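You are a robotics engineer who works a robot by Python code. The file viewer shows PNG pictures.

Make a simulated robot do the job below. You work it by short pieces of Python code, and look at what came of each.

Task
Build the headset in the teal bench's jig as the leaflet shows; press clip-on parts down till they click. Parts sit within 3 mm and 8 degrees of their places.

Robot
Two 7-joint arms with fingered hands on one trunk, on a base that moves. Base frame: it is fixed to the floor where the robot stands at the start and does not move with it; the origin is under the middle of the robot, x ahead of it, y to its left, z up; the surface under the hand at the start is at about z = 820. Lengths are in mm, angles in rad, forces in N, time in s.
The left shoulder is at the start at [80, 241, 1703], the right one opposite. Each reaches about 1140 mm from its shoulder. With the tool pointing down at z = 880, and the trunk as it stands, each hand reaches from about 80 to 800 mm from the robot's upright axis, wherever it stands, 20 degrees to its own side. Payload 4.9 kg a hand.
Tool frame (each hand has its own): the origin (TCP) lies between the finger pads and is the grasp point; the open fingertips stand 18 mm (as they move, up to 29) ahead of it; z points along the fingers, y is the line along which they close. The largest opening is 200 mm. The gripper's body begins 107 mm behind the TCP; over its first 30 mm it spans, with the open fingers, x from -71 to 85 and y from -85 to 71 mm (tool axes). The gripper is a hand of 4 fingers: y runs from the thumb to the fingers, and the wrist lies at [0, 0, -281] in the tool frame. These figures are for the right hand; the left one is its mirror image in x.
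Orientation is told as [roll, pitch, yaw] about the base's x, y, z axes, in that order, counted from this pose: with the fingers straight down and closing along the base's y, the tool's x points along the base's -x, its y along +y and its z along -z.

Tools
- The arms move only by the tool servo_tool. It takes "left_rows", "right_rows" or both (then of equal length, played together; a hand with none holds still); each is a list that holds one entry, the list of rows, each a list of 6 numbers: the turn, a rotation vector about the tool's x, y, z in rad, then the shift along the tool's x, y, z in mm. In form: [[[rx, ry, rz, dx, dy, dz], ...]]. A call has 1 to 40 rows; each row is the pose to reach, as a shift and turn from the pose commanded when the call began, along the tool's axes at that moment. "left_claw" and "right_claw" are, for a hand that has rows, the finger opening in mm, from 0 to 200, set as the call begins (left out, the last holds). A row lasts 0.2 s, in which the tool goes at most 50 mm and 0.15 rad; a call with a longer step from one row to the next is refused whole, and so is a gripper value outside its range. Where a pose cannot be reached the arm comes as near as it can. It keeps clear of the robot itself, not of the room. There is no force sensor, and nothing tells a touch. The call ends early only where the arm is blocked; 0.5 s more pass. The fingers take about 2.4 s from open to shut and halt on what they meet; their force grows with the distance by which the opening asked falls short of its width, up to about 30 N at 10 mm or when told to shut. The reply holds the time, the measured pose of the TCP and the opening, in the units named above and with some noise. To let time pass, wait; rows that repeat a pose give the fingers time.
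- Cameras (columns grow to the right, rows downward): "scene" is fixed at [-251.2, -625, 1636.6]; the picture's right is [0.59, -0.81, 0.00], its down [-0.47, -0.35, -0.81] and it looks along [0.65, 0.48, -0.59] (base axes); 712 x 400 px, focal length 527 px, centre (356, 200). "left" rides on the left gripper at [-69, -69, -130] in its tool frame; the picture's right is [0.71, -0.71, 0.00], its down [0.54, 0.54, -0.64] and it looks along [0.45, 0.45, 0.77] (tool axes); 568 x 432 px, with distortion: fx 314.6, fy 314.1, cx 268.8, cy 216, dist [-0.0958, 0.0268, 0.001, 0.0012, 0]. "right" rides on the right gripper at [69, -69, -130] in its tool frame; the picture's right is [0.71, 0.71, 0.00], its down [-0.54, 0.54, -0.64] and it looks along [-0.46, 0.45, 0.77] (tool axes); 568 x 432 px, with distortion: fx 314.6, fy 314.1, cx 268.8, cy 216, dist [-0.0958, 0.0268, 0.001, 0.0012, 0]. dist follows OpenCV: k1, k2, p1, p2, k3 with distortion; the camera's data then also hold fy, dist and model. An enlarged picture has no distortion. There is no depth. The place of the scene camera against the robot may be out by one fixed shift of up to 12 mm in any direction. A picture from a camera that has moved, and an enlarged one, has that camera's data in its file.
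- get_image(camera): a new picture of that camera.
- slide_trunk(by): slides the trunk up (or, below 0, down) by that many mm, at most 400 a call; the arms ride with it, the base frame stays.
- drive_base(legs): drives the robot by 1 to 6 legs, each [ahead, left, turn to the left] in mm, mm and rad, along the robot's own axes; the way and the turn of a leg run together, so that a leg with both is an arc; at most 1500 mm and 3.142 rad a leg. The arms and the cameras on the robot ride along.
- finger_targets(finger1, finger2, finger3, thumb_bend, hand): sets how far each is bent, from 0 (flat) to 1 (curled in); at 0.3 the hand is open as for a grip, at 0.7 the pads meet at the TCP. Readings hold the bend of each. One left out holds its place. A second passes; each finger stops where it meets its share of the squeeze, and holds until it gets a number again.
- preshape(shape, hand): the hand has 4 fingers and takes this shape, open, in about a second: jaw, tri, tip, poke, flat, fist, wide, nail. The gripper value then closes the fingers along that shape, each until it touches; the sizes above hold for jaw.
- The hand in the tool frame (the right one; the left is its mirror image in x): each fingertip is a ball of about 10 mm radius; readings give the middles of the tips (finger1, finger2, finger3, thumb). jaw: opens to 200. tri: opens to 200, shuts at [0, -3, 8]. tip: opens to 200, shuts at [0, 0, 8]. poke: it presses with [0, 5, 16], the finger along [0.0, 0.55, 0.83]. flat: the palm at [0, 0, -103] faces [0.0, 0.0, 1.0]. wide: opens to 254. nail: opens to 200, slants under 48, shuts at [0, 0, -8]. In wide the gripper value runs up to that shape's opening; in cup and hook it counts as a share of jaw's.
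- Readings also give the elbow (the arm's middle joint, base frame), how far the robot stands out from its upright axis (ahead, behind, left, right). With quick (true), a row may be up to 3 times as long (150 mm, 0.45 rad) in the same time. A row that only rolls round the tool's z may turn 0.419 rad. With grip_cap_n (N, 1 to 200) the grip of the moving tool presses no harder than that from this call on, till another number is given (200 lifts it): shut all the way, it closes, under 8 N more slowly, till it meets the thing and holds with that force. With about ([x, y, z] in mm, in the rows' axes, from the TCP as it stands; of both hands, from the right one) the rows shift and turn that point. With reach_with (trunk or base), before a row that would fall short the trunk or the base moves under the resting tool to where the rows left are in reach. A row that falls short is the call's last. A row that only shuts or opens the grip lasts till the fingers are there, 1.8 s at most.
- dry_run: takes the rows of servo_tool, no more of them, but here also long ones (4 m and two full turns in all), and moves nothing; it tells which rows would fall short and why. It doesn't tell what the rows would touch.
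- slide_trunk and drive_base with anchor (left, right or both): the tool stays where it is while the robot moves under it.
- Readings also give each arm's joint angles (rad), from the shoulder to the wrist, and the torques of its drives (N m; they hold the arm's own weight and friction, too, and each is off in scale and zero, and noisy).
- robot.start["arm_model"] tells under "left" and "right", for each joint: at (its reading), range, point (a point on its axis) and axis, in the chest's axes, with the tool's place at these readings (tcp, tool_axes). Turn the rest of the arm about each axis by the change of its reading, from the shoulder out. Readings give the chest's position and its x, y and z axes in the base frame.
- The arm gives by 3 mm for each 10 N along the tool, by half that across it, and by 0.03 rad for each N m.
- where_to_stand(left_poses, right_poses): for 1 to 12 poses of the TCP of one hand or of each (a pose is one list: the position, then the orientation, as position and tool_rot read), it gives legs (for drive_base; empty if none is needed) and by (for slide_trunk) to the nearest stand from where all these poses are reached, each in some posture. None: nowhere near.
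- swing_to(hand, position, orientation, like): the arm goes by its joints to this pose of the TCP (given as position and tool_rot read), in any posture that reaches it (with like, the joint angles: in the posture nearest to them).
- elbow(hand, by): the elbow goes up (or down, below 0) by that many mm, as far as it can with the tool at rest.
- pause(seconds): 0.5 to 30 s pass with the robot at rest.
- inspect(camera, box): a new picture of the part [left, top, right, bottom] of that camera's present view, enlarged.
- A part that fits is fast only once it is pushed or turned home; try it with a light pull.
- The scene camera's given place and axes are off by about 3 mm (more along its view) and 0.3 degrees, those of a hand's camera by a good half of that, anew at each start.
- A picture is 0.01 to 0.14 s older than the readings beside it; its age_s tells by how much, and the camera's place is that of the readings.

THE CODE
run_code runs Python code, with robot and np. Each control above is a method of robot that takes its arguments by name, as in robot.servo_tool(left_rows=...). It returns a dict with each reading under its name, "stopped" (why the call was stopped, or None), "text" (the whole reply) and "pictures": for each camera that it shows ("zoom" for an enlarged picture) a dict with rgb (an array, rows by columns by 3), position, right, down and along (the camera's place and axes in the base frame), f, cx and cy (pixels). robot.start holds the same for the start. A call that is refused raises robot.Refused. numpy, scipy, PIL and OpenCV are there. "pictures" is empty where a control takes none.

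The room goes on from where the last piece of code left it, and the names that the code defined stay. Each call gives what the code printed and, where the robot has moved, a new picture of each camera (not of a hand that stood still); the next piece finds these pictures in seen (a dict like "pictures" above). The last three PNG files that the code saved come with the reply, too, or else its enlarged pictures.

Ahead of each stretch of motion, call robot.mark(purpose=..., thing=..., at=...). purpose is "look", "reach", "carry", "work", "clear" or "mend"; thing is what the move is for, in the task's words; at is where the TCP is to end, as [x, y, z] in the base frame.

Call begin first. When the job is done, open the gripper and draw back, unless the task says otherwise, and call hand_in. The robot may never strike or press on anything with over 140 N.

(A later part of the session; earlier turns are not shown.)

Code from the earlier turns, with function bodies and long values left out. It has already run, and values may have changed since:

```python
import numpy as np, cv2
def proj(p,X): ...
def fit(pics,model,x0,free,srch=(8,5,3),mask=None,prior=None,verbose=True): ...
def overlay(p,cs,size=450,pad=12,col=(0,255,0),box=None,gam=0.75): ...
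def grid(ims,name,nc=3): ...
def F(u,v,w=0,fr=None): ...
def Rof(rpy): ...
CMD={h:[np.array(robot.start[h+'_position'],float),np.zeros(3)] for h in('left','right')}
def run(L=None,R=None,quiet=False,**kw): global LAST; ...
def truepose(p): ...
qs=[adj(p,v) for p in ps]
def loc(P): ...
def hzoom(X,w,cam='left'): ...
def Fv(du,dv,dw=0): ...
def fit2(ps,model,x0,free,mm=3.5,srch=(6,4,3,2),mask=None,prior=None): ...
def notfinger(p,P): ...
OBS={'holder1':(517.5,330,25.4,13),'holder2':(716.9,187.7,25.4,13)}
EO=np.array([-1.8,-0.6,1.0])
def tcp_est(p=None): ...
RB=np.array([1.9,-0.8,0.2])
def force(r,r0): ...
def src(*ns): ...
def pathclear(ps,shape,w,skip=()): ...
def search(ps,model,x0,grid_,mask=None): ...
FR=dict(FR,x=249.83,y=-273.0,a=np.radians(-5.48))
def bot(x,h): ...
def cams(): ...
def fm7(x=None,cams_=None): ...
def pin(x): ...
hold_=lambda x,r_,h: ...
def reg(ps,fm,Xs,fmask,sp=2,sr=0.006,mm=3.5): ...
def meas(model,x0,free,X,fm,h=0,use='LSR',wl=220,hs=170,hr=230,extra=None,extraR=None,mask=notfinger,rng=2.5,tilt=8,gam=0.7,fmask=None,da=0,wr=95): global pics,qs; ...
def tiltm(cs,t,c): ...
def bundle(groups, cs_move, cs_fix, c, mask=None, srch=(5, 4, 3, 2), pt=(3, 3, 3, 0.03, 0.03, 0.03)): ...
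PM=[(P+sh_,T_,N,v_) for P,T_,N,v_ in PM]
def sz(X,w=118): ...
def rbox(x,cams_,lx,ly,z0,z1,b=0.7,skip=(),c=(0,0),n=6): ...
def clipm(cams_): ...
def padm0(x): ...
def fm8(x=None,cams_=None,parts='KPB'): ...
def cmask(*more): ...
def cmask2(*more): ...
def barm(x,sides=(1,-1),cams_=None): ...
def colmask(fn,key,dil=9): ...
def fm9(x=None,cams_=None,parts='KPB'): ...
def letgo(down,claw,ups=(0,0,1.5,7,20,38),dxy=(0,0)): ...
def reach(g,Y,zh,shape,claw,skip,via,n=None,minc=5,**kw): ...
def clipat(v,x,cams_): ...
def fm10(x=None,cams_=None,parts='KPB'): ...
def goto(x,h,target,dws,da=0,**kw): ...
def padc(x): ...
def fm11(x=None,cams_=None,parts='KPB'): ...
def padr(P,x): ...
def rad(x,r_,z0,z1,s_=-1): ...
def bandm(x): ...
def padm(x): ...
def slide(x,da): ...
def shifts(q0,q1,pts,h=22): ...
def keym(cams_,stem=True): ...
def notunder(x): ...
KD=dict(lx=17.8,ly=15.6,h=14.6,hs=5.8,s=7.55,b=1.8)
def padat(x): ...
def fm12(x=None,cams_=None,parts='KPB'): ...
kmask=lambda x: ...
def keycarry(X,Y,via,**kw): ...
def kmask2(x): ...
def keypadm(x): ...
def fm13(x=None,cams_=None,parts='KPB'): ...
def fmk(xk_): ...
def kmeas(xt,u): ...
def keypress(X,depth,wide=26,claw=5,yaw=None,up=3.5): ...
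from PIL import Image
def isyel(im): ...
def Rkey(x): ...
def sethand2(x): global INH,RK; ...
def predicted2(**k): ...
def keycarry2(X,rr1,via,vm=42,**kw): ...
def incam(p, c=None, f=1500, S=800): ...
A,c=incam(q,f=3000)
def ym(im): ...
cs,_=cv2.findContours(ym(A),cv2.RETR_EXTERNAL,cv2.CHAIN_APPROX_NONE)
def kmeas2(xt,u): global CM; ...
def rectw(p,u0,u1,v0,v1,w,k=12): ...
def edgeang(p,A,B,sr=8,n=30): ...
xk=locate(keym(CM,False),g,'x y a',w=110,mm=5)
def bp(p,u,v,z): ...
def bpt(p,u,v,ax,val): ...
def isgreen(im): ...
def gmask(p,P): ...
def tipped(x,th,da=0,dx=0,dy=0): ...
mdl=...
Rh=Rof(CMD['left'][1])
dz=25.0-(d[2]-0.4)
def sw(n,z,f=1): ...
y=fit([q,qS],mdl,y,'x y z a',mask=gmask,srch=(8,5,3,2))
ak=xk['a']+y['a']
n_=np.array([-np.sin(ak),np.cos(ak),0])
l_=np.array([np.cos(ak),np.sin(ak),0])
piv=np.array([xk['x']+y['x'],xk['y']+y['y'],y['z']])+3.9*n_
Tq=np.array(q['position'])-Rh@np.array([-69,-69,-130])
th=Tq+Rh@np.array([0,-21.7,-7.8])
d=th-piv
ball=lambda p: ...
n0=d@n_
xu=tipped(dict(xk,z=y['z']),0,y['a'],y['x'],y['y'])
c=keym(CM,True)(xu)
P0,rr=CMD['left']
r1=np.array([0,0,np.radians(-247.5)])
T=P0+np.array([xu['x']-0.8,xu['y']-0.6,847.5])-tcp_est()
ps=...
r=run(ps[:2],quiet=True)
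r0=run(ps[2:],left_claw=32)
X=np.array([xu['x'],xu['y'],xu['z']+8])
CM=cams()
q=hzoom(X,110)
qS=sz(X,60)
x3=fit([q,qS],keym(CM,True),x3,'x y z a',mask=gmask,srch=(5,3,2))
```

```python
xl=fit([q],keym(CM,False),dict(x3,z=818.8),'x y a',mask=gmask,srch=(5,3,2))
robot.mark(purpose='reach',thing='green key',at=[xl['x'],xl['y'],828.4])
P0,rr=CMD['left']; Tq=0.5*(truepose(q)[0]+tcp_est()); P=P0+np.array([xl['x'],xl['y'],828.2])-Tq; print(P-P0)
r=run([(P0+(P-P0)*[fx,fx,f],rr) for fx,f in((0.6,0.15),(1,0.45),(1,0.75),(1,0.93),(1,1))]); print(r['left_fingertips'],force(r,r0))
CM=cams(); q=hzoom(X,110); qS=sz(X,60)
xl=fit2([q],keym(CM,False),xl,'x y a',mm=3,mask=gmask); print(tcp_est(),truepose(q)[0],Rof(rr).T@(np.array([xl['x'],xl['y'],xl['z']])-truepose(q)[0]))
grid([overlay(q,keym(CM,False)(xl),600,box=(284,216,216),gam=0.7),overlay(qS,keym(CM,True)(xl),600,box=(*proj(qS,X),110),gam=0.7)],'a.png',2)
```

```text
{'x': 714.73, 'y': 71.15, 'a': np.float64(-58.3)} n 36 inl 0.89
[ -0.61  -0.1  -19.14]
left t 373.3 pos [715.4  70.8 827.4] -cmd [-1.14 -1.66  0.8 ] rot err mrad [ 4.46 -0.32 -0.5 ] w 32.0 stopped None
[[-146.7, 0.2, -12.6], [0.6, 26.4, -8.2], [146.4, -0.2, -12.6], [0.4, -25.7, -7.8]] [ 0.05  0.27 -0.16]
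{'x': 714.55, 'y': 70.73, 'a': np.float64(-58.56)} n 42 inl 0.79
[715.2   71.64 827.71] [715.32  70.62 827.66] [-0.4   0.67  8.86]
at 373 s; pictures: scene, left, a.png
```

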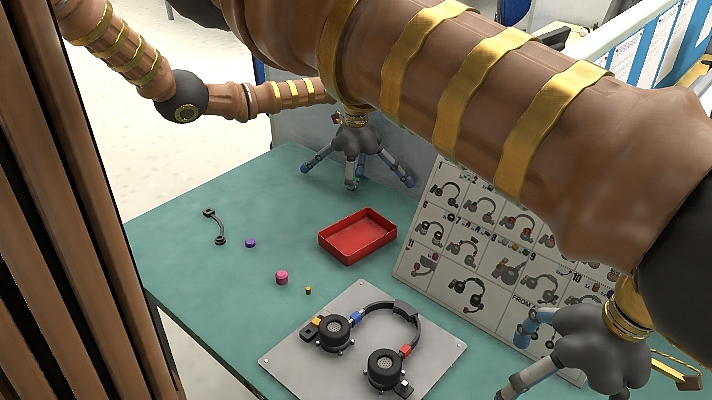

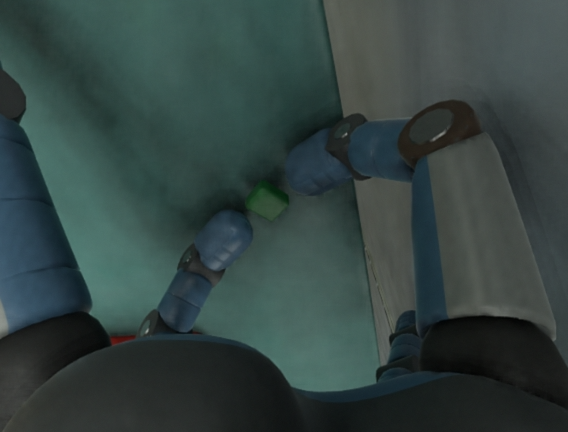

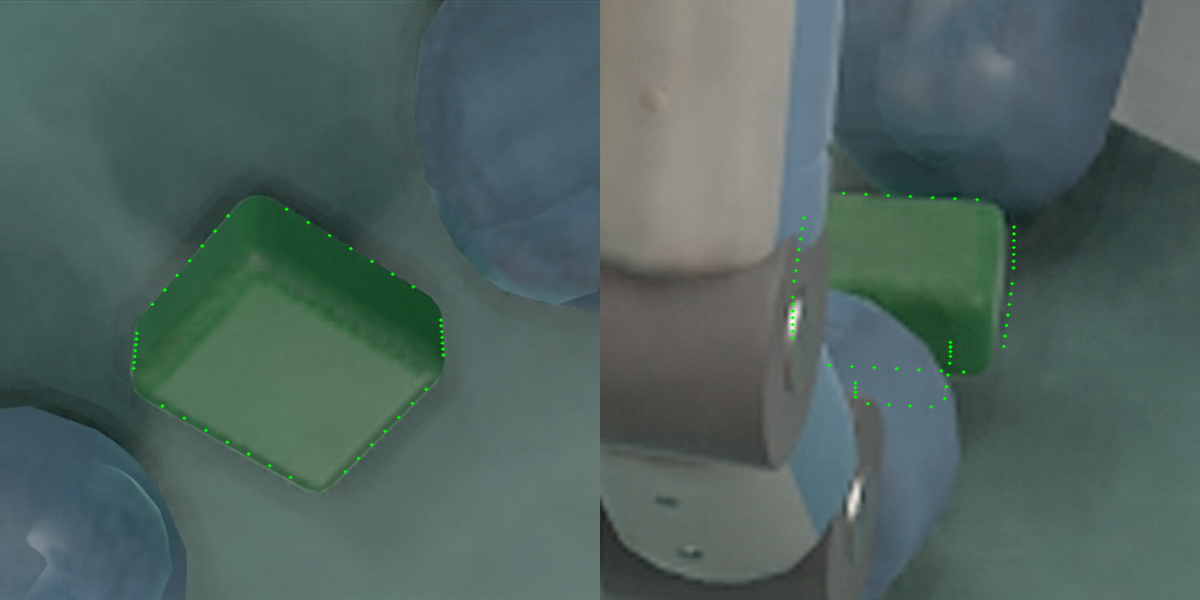

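```python
P0,rr=CMD['left']; P1=P0+[-0.3,0,1.0]
r=run([(P1,rr)]*2,left_claw=0,grip_cap_n=3); print(r['left_fingertips'],r['left_bend'])
CM=cams(); q=hzoom(X,110); qS=sz(X,60)
xa=search([q],keym(CM,False),xl,dict(x=np.arange(-2,2.1,.5),y=np.arange(-2,2.1,.5),a=np.radians(np.arange(-10,3,2.))),gmask)
xa=fit([q],keym(CM,False),xa,'x y a',mask=gmask,srch=(4,3,2)); print(tcp_est(),truepose(q)[0],Rof(rr).T@(np.array([xa['x'],xa['y'],xa['z']])-truepose(q)[0]),'misalignment',np.degrees(rr[2]+np.pi-xa['a']))
grid([overlay(q,keym(CM,False)(xa),600,box=(284,216,216),gam=0.7),overlay(qS,keym(CM,True)(xa),600,box=(*proj(qS,X),110),gam=0.7)],'a.png',2); qpick=q
```

```text
left t 374.1 pos [714.   71.5 830.4] -cmd [-2.24 -0.96  2.8 ] rot err mrad [ 4.46 -0.32 -0.5 ] w 12.8 stopped None
[[-146.7, 0.2, -12.6], [-0.2, 17.2, -6.9], [146.4, -0.2, -12.6], [0.8, -16.3, -7.1]] [0.0, 0.72, 0.0, 0.62]
{'x': 713.67, 'y': 70.19, 'a': np.float64(-63.59)} n 26 inl 0.69
[713.89  71.66 829.56] [714.01  70.65 829.51] [ 0.28  0.5  10.71] misalignment -3.9077009787174886
at 374 s; pictures: scene, left, a.png
```

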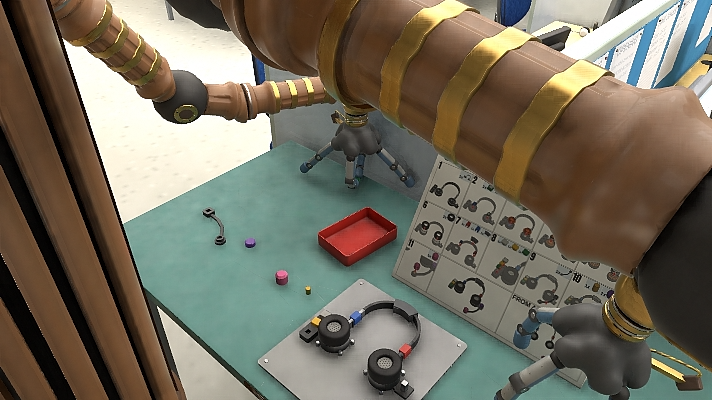

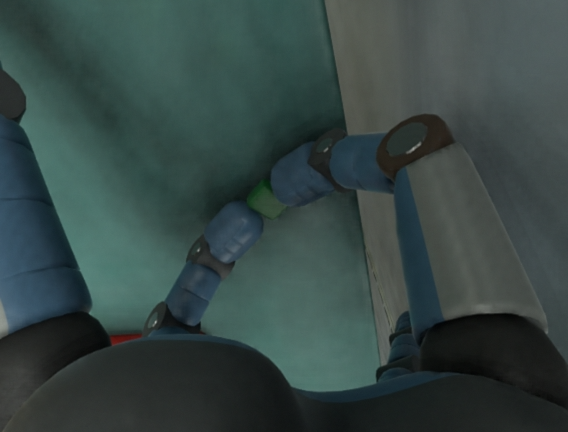

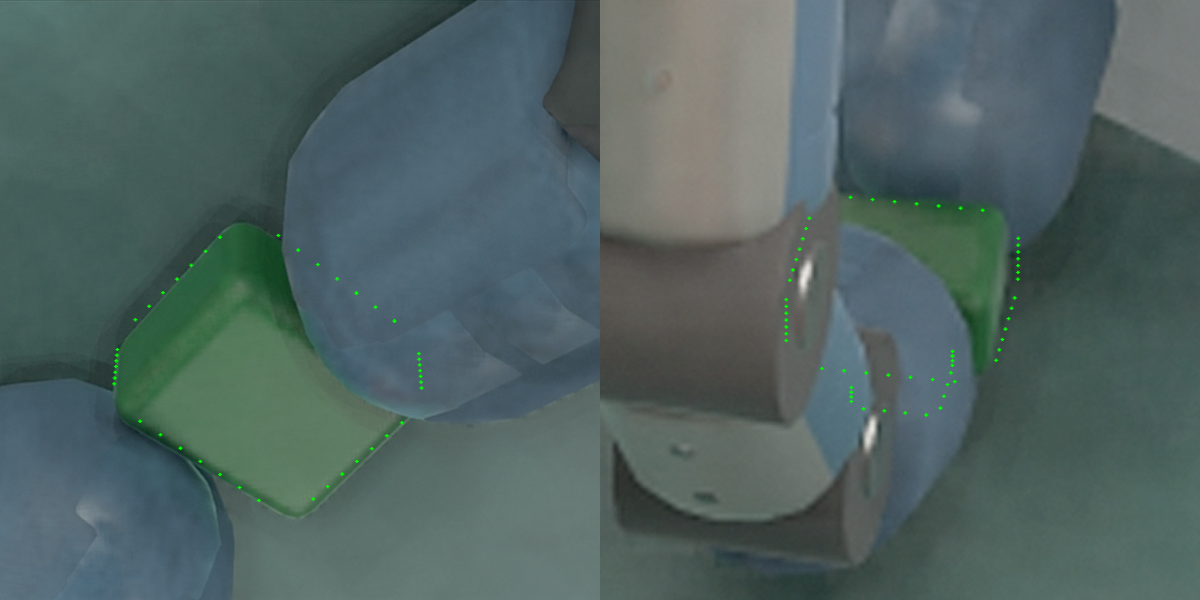

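```python
B2,_=incam(qpick,c if isinstance(c,tuple) else ((284-282.9)/1613.5,(216-317.9)/1613.5),f=3000)
B2=(255*(B2/255.)**0.7).astype(np.uint8); Bc=B2.copy(); cv2.drawContours(Bc,cs,-1,(255,0,0),1)
Image.fromarray(np.hstack([A,Bc])).save('a.png')
for c_ in keym(CM[:1],False)(xa):
    if not isinstance(c_[3],str) and abs(c_[1][0][2])<0.5: print(np.round(c_[0].mean(0),1),edgeang(qpick,c_[0][0],c_[0][-1],5))
print(np.degrees(FR['a']))
```

```text
[706.9  66.8 832.6] (31.33, 0.117, 30)
[720.5  73.6 825.6] (39.06, 0.021, 4)
[709.8  78.  825.7] (35.25, 0.005, 30)
[717.5  62.4 832.5] (31.06, 0.087, 30)
-5.265294211245703
at 374 s; pictures: a.png
```

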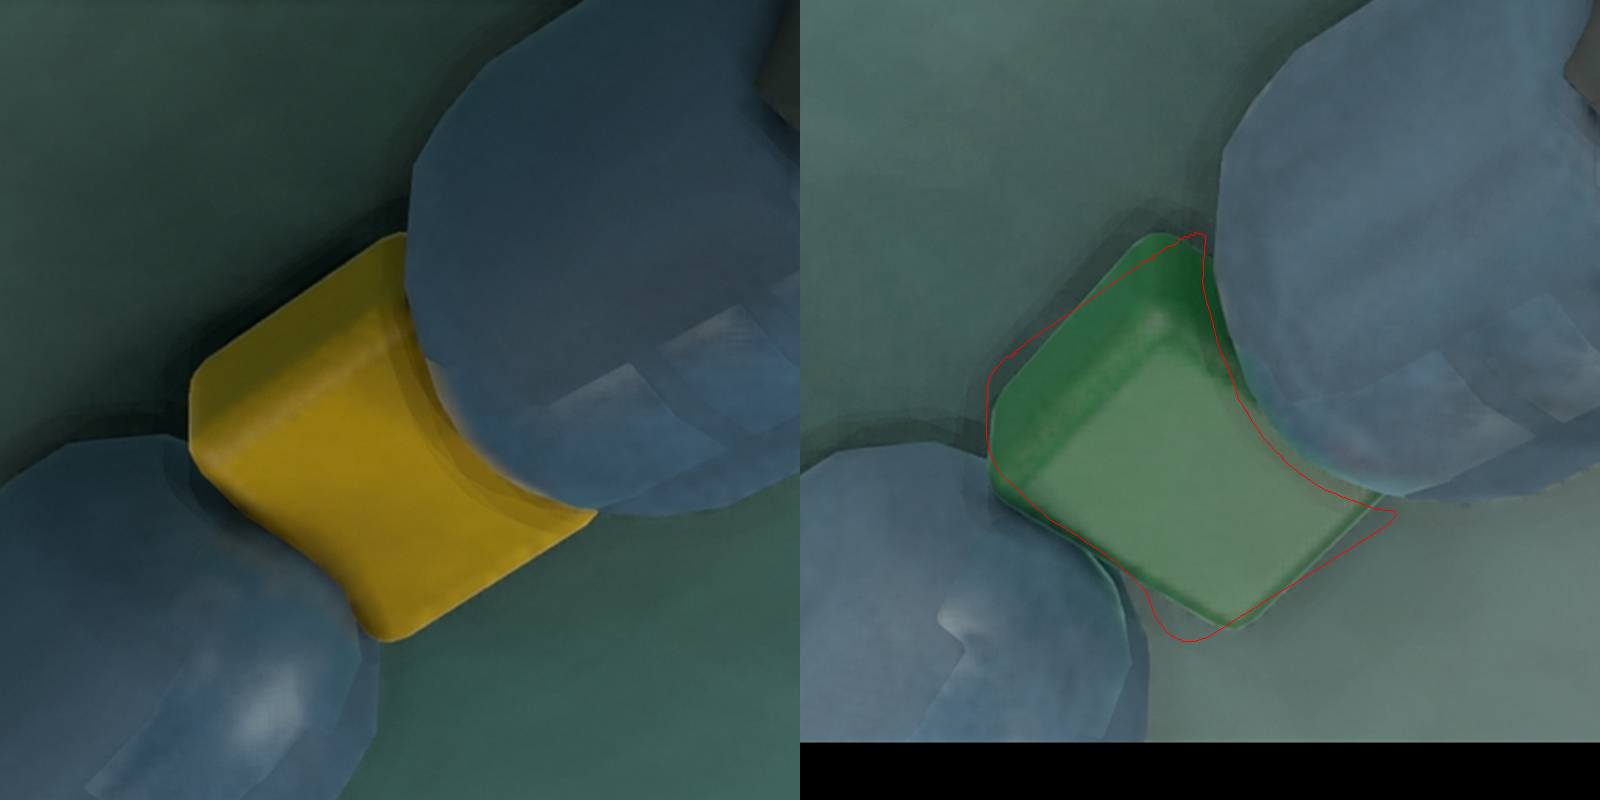

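```python
P0,rr=CMD['left']
r=run([(P0,rr)],left_claw=0,grip_cap_n=3); print(r['left_fingertips'],r['left_bend'])
q=hzoom(X,110); CM=cams(); xa=fit([q],keym(CM,False),dict(xa,a=np.radians(-61),z=819.6),'x y a',mask=gmask,srch=(6,4,3,2))
Tq=truepose(q)[0]; Rh=Rof(rr); INH=Rh.T@(np.array([xa['x'],xa['y'],xa['z']])-Tq); RK=Rh.T@Rkey(xa); print(INH,'misalignment',np.degrees(rr[2]+np.pi-xa['a']))
grid([overlay(q,keym(CM,False)(xa),600,box=(284,216,216),gam=0.7)],'a.png',1)
OBS.pop('kgreen',None)
dl=-6; rr1=np.array([np.radians(-12),0,FR['a']+np.radians(-270+dl)]); Xt=F(-24,105.93,16.5)
ps=keycarry2(Xt,rr1,[(P0+[-35,5,75],rr+[0,0,-0.03]),(np.array([430,30,925.]),(rr+rr1)/2)])
for P,r_ in ps[-7:]:
    s_=loc(P+EO-RB+Rof(r_)@np.array([146,0,-12])); t_=loc(P+EO-RB+Rof(r_)@np.array([0,-22,-8])); print(np.round(s_,1),round(np.hypot(s_[0],s_[1]+60),1),round(np.hypot(t_[0],t_[1]-60),1))
```

```text
left t 374.8 pos [716.5  70.2 829. ] -cmd [ 0.26 -2.26  1.4 ] rot err mrad [ 4.46 -0.32 -0.5 ] w 13.9 stopped None
[[-135.9, 0.3, -4.5], [-0.3, 16.9, -8.8], [135.7, -0.4, -5.5], [0.3, -16.2, -8.4]] [0.12, 0.73, 0.12, 0.62]
code13:52: RuntimeWarning: Mean of empty slice.
  if verbose: print({k:round(np.degrees(x[k]) if k in('a','tx','ty') else x[k],2) for k in free},'n',len(r),'inl %.2f'%(np.abs(r)<1).mean())
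numpy/_core/_methods.py:144: RuntimeWarning: invalid value encountered in scalar divide
  ret = ret.dtype.type(ret / rcount)
{'x': -3194.24, 'y': -1832.51, 'a': np.float64(-69.71)} n 0 inl nan
[ 262.04 4340.3     9.03] misalignment 2.2117807545114787
Traceback (most recent call last):
  File "code221", line 8, in <module>
    ps=keycarry2(Xt,rr1,[(P0+[-35,5,75],rr+[0,0,-0.03]),(np.array([430,30,925.]),(rr+rr1)/2)])
  File "code194", line 14, in keycarry2
    cl=pathclear(ps,'nail',16); c=chk(ps); print(len(ps),cl[2:],c[:22])
                                  ~~~^^^^
  File "code20", line 46, in chk
    return robot.dry_run(**a)['text']
           ~~~~~~~~~~~~~^^^^^
Refused: -1579.3815052381258 is not a number from -1500 to 1500
at 375 s; pictures: scene, a.png
```

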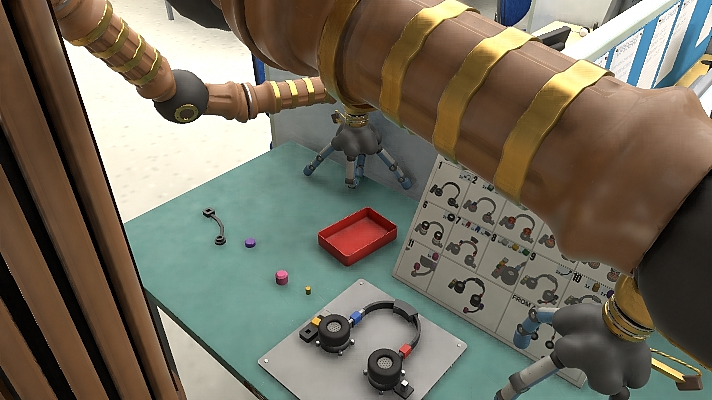

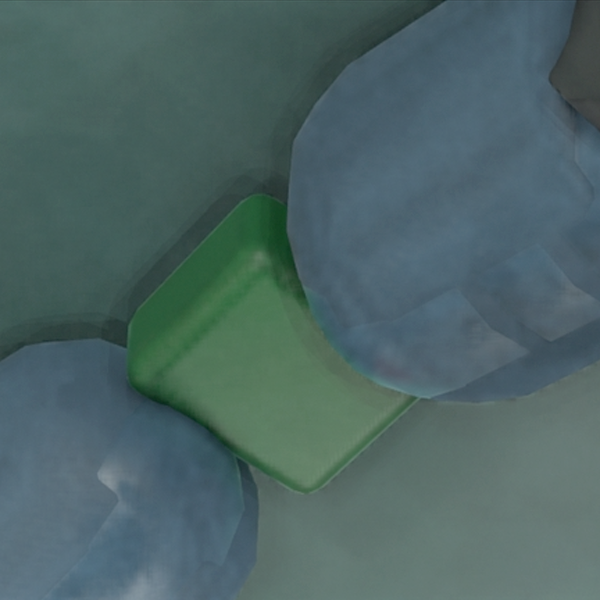

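```python
xa=dict(xl,z=819.6,a=np.radians(-62))
xa=search([q],keym(CM,False),xa,dict(x=np.arange(-4,4.1,.5),y=np.arange(-4,4.1,.5),a=np.radians(np.arange(-4,4.1,2.))),gmask)
xa=fit([q],keym(CM,False),xa,'x y a',mask=gmask,srch=(4,3,2))
INH=Rh.T@(np.array([xa['x'],xa['y'],xa['z']])-Tq); RK=Rh.T@Rkey(xa); print(Tq,INH,'misalignment',np.degrees(rr[2]+np.pi-xa['a']))
grid([overlay(q,keym(CM,False)(xa),600,box=(284,216,216),gam=0.7)],'a.png',1); qpick=q
CMD['left']=[P0,rr]
ps=keycarry2(Xt,rr1,[(P0+[-35,5,75],rr+[0,0,-0.03]),(np.array([430,30,925.]),(rr+rr1)/2)])
for P,r_ in ps[-7:]:
    s_=loc(P+EO-RB+Rof(r_)@np.array([146,0,-12])); t_=loc(P+EO-RB+Rof(r_)@np.array([0,-22,-8])); print(np.round(s_,1),round(np.hypot(s_[0],s_[1]+60),1),round(np.hypot(t_[0],t_[1]-60),1))
```

```text
{'x': 715.44, 'y': 70.49, 'a': np.float64(-61.9)} n 25 inl 0.68
[715.39  70.55 828.63] [ 0.07 -0.03  9.03] misalignment -5.595338796732938
22 [(15.0, 'wall'), (34.0, 'wall'), (71.0, 'wall'), (54.0, 'tray2_0.0'), (44.0, 'tray2_0.2'), (57.0, 'tray1_0.8'), (63.0, 'tray3_0.5'), (58.0, 'tray3_0.9'), (55.0, 'tray0_0.0'), (70.0, 'tray0_0.0'), (71.0, 'foam'), (43.0, 'stackL'), (28.0, 'stackL'), (26.0, 'stackL'), (28.0, 'stackR'), (12.0, 'stackR'), (4.0, 'stackL'), (1.0, 'stackL'), (-0.0, 'stackL'), (-0.0, 'stackL')] every row is in reach

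[-11.8   1.9  96.8] 63.0 88.4
[-37.8 -24.   82.4] 52.2 59.0
[-42.4 -33.1  59.9] 50.2 50.0
[-43.5 -36.7  48.1] 49.3 46.5
[-43.7 -37.9  41.6] 49.0 45.3
[-43.6 -38.5  38.3] 48.6 44.7
[-43.6 -38.7  37.1] 48.5 44.5
at 375 s; pictures: scene, a.png
```

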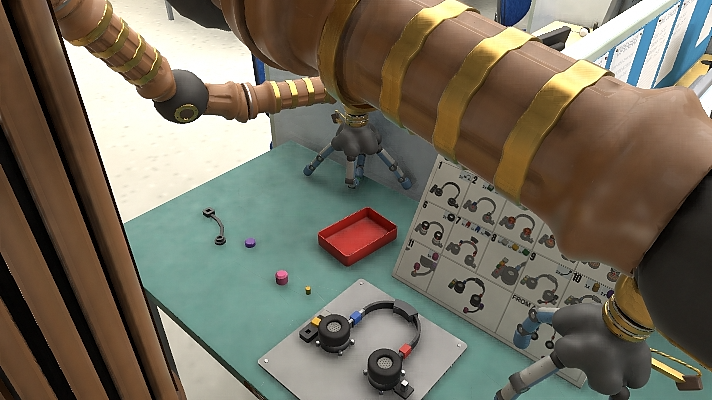

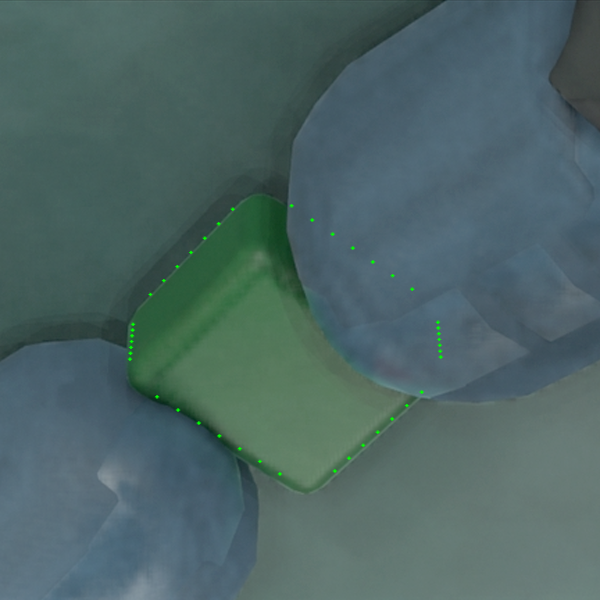

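```python
dl=-4.7; rr1=np.array([np.radians(-12),0,FR['a']+np.radians(-270+dl)]); Xt=F(-24.3,105.8,16.0)
ps=keycarry2(Xt,rr1,[(P0+[-35,5,75],rr+[0,0,-0.03]),(np.array([430,30,925.]),(rr+rr1)/2)])
robot.mark(purpose='carry',thing='green key',at=[float(v) for v in ps[-1][0]])
r0=run(ps); print(r0['left_fingertips'],r0['left_bend'])
xt=predicted2(**KD); print(loc(bot(xt,0)),np.degrees([xt['a']-FR['a'],xt['tx'],xt['ty']]))
xa,x2=kmeas2(xt,-24)
```

```text
22 [(15.0, 'wall'), (34.0, 'wall'), (71.0, 'wall'), (54.0, 'tray2_0.0'), (44.0, 'tray2_0.2'), (57.0, 'tray1_0.8'), (63.0, 'tray3_0.5'), (58.0, 'tray3_0.8'), (55.0, 'tray0_0.0'), (69.0, 'tray0_0.0'), (71.0, 'foam'), (44.0, 'stackL'), (28.0, 'stackL'), (25.0, 'stackL'), (27.0, 'stackR'), (10.0, 'stackR'), (4.0, 'stackR'), (1.0, 'stackL'), (0.0, 'stackL'), (0.0, 'stackL')] every row is in reach

left t 379.6 pos [ 232.7 -166.   851.8] -cmd [-2.55 -0.77  2.27] rot err mrad [-2.19  4.89  0.12] w 12.8 stopped None
[[-132.4, -0.3, -2.8], [-0.3, 16.9, -8.8], [131.8, -0.9, -2.3], [0.1, -14.8, -8.4]] [0.15, 0.73, 0.14, 0.62]
[-24.7  105.62  16.86] [-88.89  -2.06 -11.82]
reg [-1.51 -0.54 -0.21] [  1.33  -1.04 -12.14] 141
reg [-1.51  1.13 -1.94] [ 0.22  0.57 -3.46] 481
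{'x': 232.86, 'y': -166.99, 'z': 842.14, 'a': np.float64(-95.04)} n 43 inl 0.84
origin [-24.71 104.19  16.64] bottom [-24.71 104.19  16.64] turn -89.78
{'x': 233.19, 'y': -166.8, 'z': 842.27, 'a': np.float64(-93.83), 'tx': np.float64(-1.01), 'ty': np.float64(-14.44)} n 42 inl 0.90
stem [-24.4  104.41  16.77] cap [-26.9  104.35  26.45] turn -88.6
at 380 s; pictures: scene, left, a.png
```

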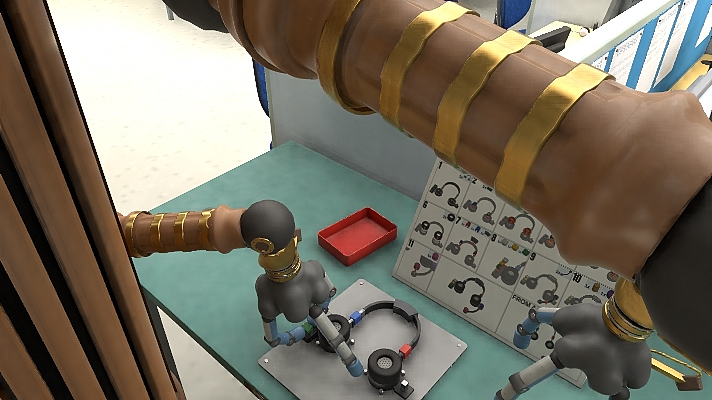

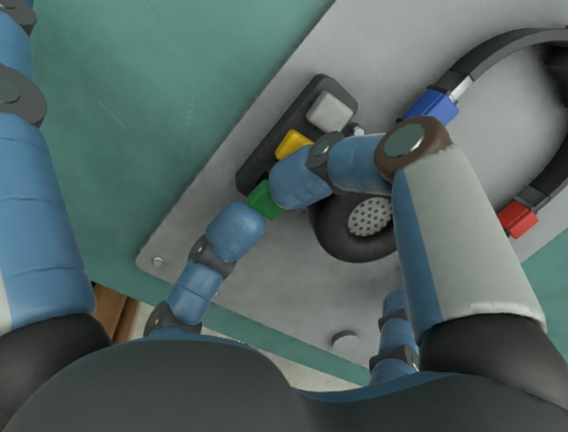

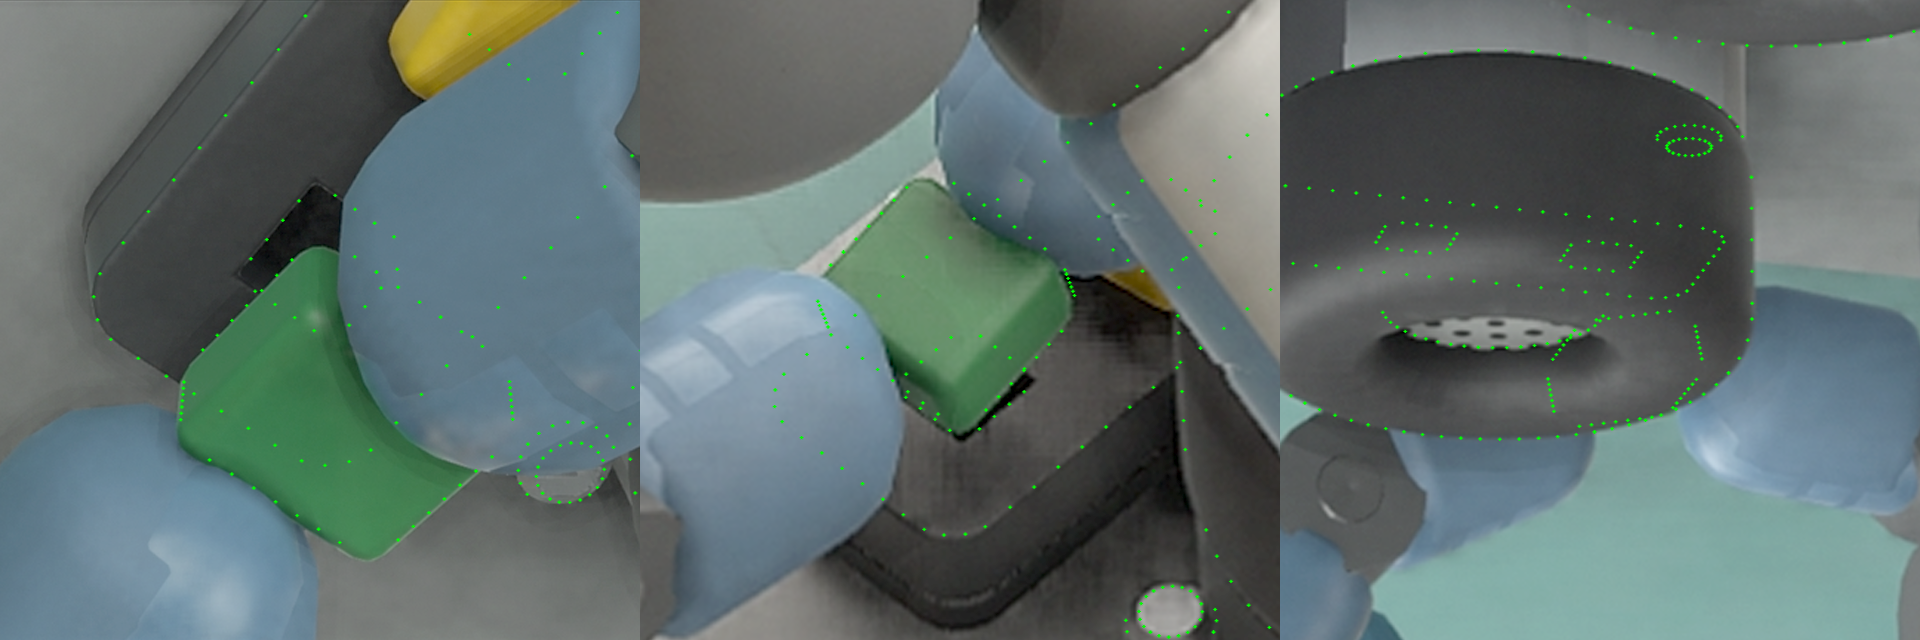

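```python
def holem(x):
    out=[]
    for du,dv in((1,0),(-1,0),(0,1),(0,-1)):
        t=np.linspace(-0.85,0.85,9)[:,None]; nn=Fv(du,dv,0); tt=Fv(-dv,du,0)
        out.append((F(x['u'],x['v'],11.7)+nn*4.6+t*4.6*tt,np.tile(tt,(9,1)),np.tile(nn,(9,1)),None))
    return out
print(fm13()[0][3] if isinstance(fm13()[0][3],(str,type(None))) else 'arr'); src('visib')
c2=fm13()+holem(dict(u=-24,v=105.93))+keym(CM,False)(x2)
grid([overlay(qs[0],c2,900,box=(284,216,170),gam=0.5),overlay(qs[1],c2,900,box=(*proj(qs[1],F(-24,106,18)),90),gam=0.55)],'a.png',2)
```

```text
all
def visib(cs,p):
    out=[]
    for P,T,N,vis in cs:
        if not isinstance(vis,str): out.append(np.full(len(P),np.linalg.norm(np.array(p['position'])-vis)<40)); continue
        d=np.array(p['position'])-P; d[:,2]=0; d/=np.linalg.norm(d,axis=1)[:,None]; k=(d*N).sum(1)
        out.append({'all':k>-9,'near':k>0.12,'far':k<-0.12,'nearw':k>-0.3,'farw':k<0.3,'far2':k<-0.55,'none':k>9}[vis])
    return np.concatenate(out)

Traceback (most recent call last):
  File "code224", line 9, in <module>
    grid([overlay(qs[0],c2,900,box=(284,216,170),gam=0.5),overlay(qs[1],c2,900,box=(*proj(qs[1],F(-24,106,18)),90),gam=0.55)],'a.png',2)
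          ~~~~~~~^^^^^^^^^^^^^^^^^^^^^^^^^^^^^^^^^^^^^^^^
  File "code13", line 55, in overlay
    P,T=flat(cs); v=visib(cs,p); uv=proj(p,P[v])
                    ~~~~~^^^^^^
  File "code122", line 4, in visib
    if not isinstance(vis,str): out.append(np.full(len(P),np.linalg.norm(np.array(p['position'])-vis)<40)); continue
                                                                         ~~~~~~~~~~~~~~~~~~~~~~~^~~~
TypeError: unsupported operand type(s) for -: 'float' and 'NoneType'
at 380 s; pictures: none, as the robot has not moved
```

```python
def holem(x):
    out=[]
    for du,dv in((1,0),(-1,0),(0,1),(0,-1)):
        t=np.linspace(-0.85,0.85,9)[:,None]; nn=Fv(du,dv,0); tt=Fv(-dv,du,0)
        out.append((F(x['u'],x['v'],11.7)+nn*4.6+t*4.6*tt,np.tile(tt,(9,1)),np.tile(nn,(9,1)),'all'))
    return out
c2=fm13()+holem(dict(u=-24,v=105.93))+keym(CM,False)(x2)
grid([overlay(qs[0],c2,900,box=(284,216,170),gam=0.5),overlay(qs[1],c2,900,box=(*proj(qs[1],F(-24,106,18)),90),gam=0.55)],'a.png',2)
```

```text
at 380 s; pictures: a.png
```

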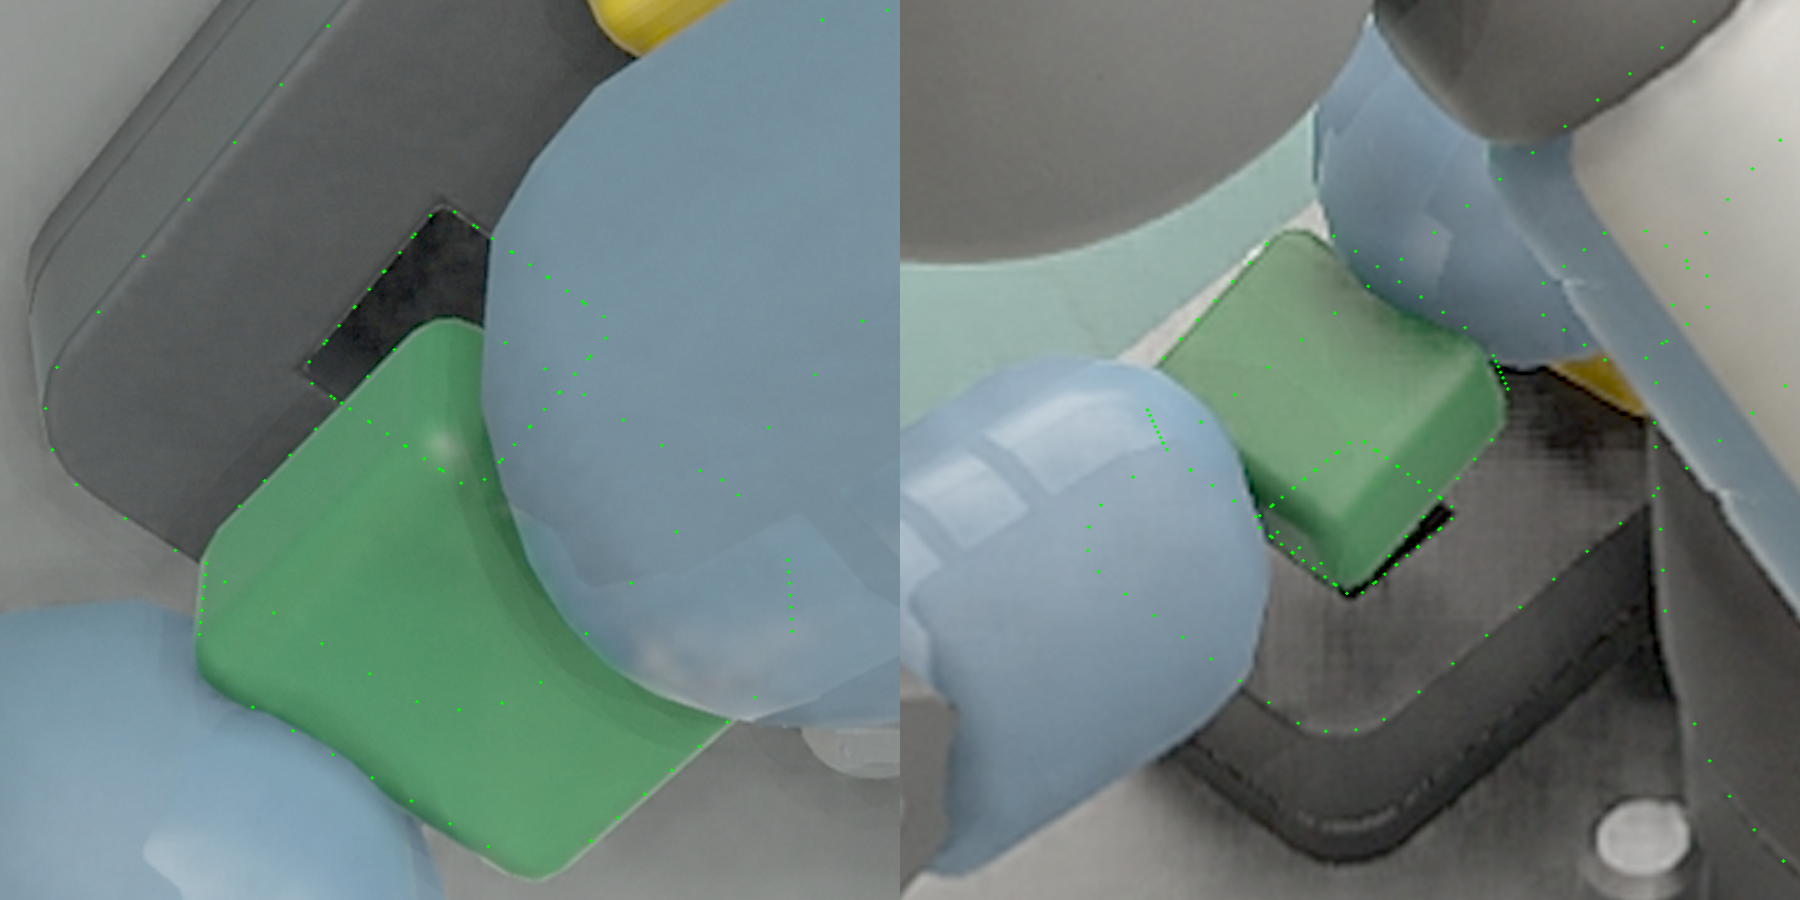

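```python
xm=dict(x2,x=(xa['x']+x2['x'])/2,y=(xa['y']+x2['y'])/2,ty=np.radians(-13))
xt=goto(xm,0,(-23.95,105.93),[-1.2,-2.8,-3.7])
xa,x2=kmeas2(xt,-24)
```

```text
shift [0.6  1.63]
left t 380.3 pos [ 235.2 -165.7  847.4] -cmd [-0.8  -2.04  1.57] rot err mrad [-2.19  4.89  0.12] w 12.8 stopped None
[[-132.4, -0.3, -2.8], [-0.3, 16.9, -8.8], [131.8, -0.9, -2.3], [0.1, -14.8, -8.4]] force [ 0.24 -0.32 -0.56]
reg [ 0.16  1.05 -1.63] [ -8.34   6.83 -11.53] 168
reg [-1.25  1.14 -2.06] [ 0.4   1.45 -3.18] 481
{'x': 234.78, 'y': -165.13, 'z': 837.99, 'a': np.float64(-94.25)} n 38 inl 0.95
origin [-22.96 106.22  12.49] bottom [-22.96 106.22  12.49] turn -88.98
{'x': 234.75, 'y': -164.87, 'z': 838.02, 'a': np.float64(-94.09), 'tx': np.float64(0.35), 'ty': np.float64(-13.3)} n 41 inl 0.90
stem [-23.02 106.48  12.52] cap [-25.3  106.21  22.25] turn -88.8
at 380 s; pictures: scene, left, a.png
```

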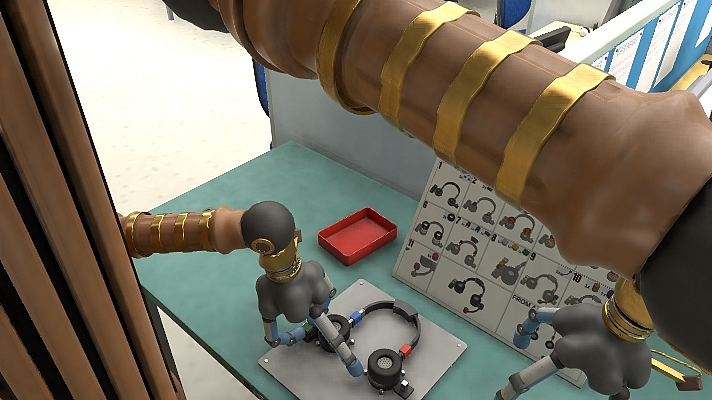

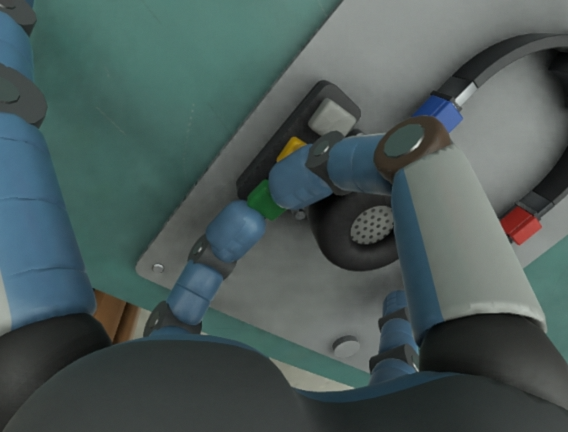

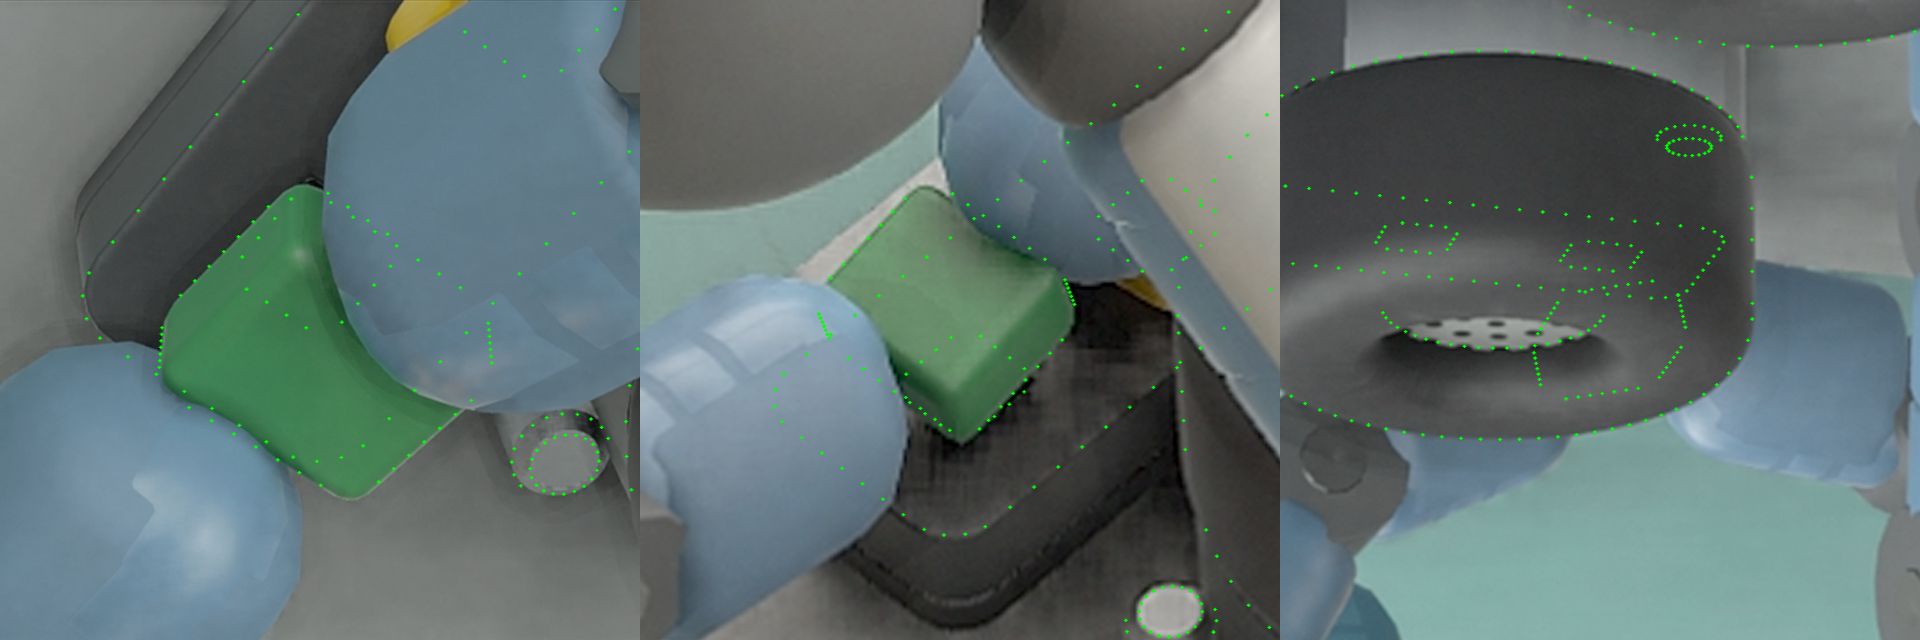

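```python
def localreg(q,X,R_=45,mask=None):
    cs_=fm13()+PM
    def m(x): return [(P+[x['x'],x['y'],0],T,N,v) for P,T,N,v in cs_]
    def mk(p,P):
        ok=(np.linalg.norm(P[:,:2]-X[:2],axis=1)<R_)&notfinger(p,P); return ok&(mask(p,P) if mask else True)
    x=fit([q],m,dict(x=0.,y=0.),'x y',mask=mk,srch=(12,8,4,3)); o=dict(q); o['position']=np.array(q['position'])-[x['x'],x['y'],0]; return o
def notcol(f,k=15):
    def m(p,P):
        key='_nc'+f.__name__
        if key not in p: p[key]=cv2.dilate(f(p['rgb']).astype(np.uint8),np.ones((k,k),np.uint8))
        uv=proj(p,P).astype(int); H,W=p[key].shape; return p[key][np.clip(uv[:,1],0,H-1),np.clip(uv[:,0],0,W-1)]==0
    return m
def kref(x2):
    qL=localreg(qs[0],F(-24,106,12),mask=notcol(isgreen)); x=fit([qL,qs[1]],keym(CM,False),x2,'x y z a',mask=kmask2(x2),srch=(6,4,3,2)); print('stem',loc(bot(x,0)),'turn',round(np.degrees(x['a']-FR['a']),1))
    c2=fm13()+PM+keym(CM,False)(x); grid([overlay(qL,c2,800,box=(284,216,216),gam=0.5),overlay(qs[1],c2,800,box=(*proj(qs[1],F(-24,106,18)),90),gam=0.55)],'a.png',2); return x
x3=kref(x2)
```

```text
{'x': 0.13, 'y': 0.03} n 47 inl 0.49
{'x': 234.65, 'y': -164.89, 'z': 838.06, 'a': np.float64(-94.09)} n 39 inl 0.92
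stem [-23.12 106.45  12.56] turn -88.8
at 380 s; pictures: a.png
```

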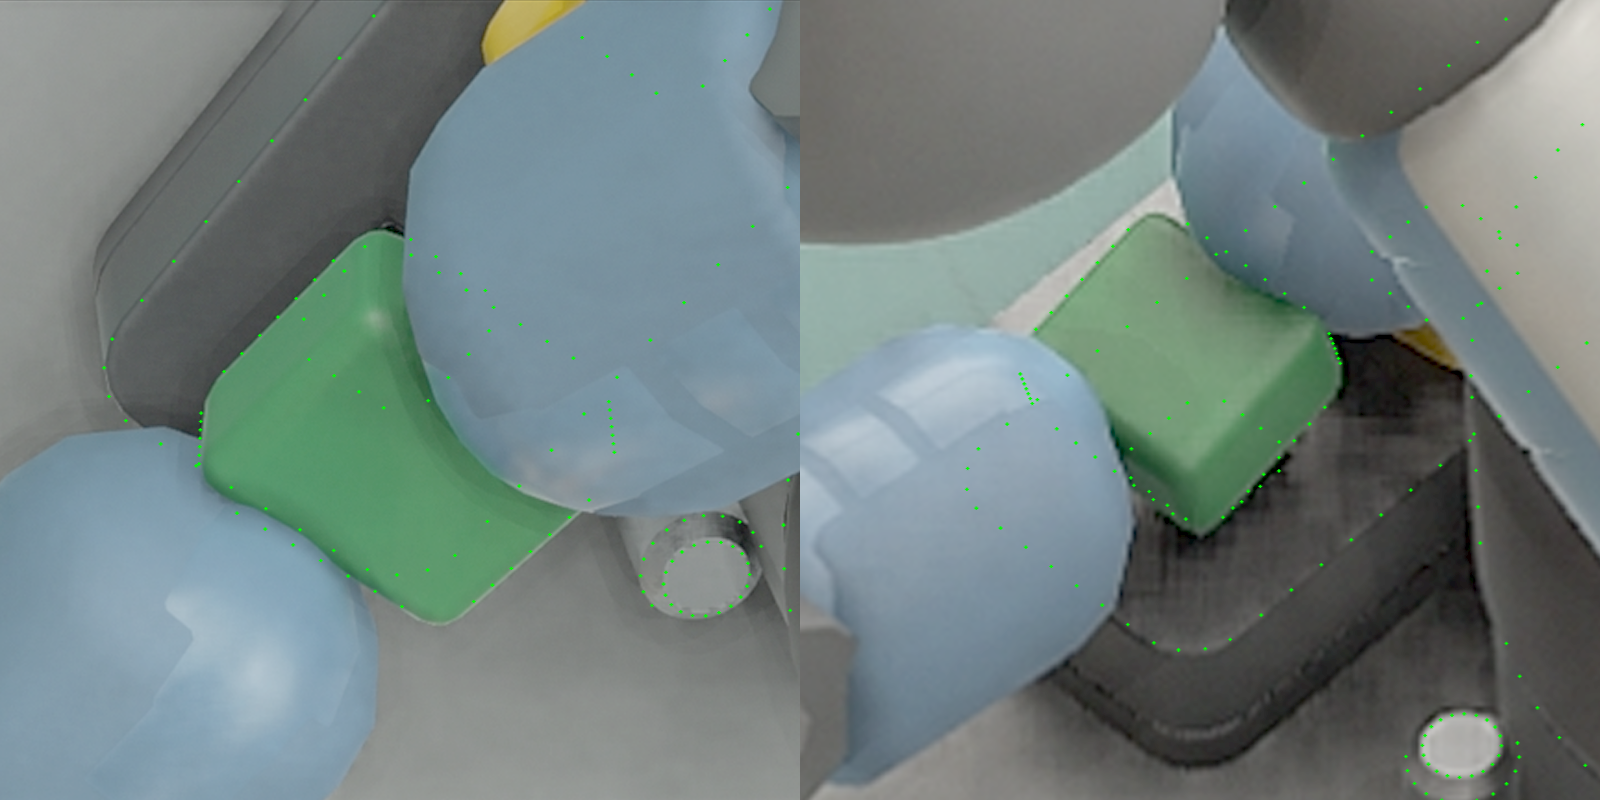

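```python
P0,rr=CMD['left']; e=(-0.7,-0.42)
r=run([(P0+Fv(e[0],e[1],d_),rr) for d_ in(-0.4,-1.4,-2.4,-3.0)]); print(r['left_fingertips'],force(r,r0))
xt=dict(x3); xt.update(zip('xyz',bot(x3,0)+Fv(-0.9,-0.45,-2.7)))
xa,x2=kmeas2(xt,-24)
```

```text
left t 381.5 pos [ 233.  -164.4  844.3] -cmd [-2.27 -0.38  1.47] rot err mrad [-4.33  4.25  1.12] w 13.0 stopped None
[[-132.4, -0.3, -2.8], [0.5, 16.4, -8.2], [131.8, -0.9, -2.3], [0.1, -14.8, -8.4]] [ 0.7  -0.96  0.52]
reg [ 0.28  2.21 -1.62] [-17.66   7.33 -10.17] 180
reg [-1.67  0.98 -1.79] [ 0.03  0.39 -3.58] 484
{'x': 233.53, 'y': -164.74, 'z': 835.54, 'a': np.float64(-95.2)} n 39 inl 0.97
origin [-24.25 106.5   10.04] bottom [-24.25 106.5   10.04] turn -89.93
{'x': 233.61, 'y': -164.99, 'z': 835.51, 'a': np.float64(-94.77), 'tx': np.float64(-1.0), 'ty': np.float64(-13.93)} n 42 inl 1.00
stem [-24.15 106.25  10.01] cap [-26.56 106.21  19.72] turn -89.5
at 381 s; pictures: scene, a.png
```

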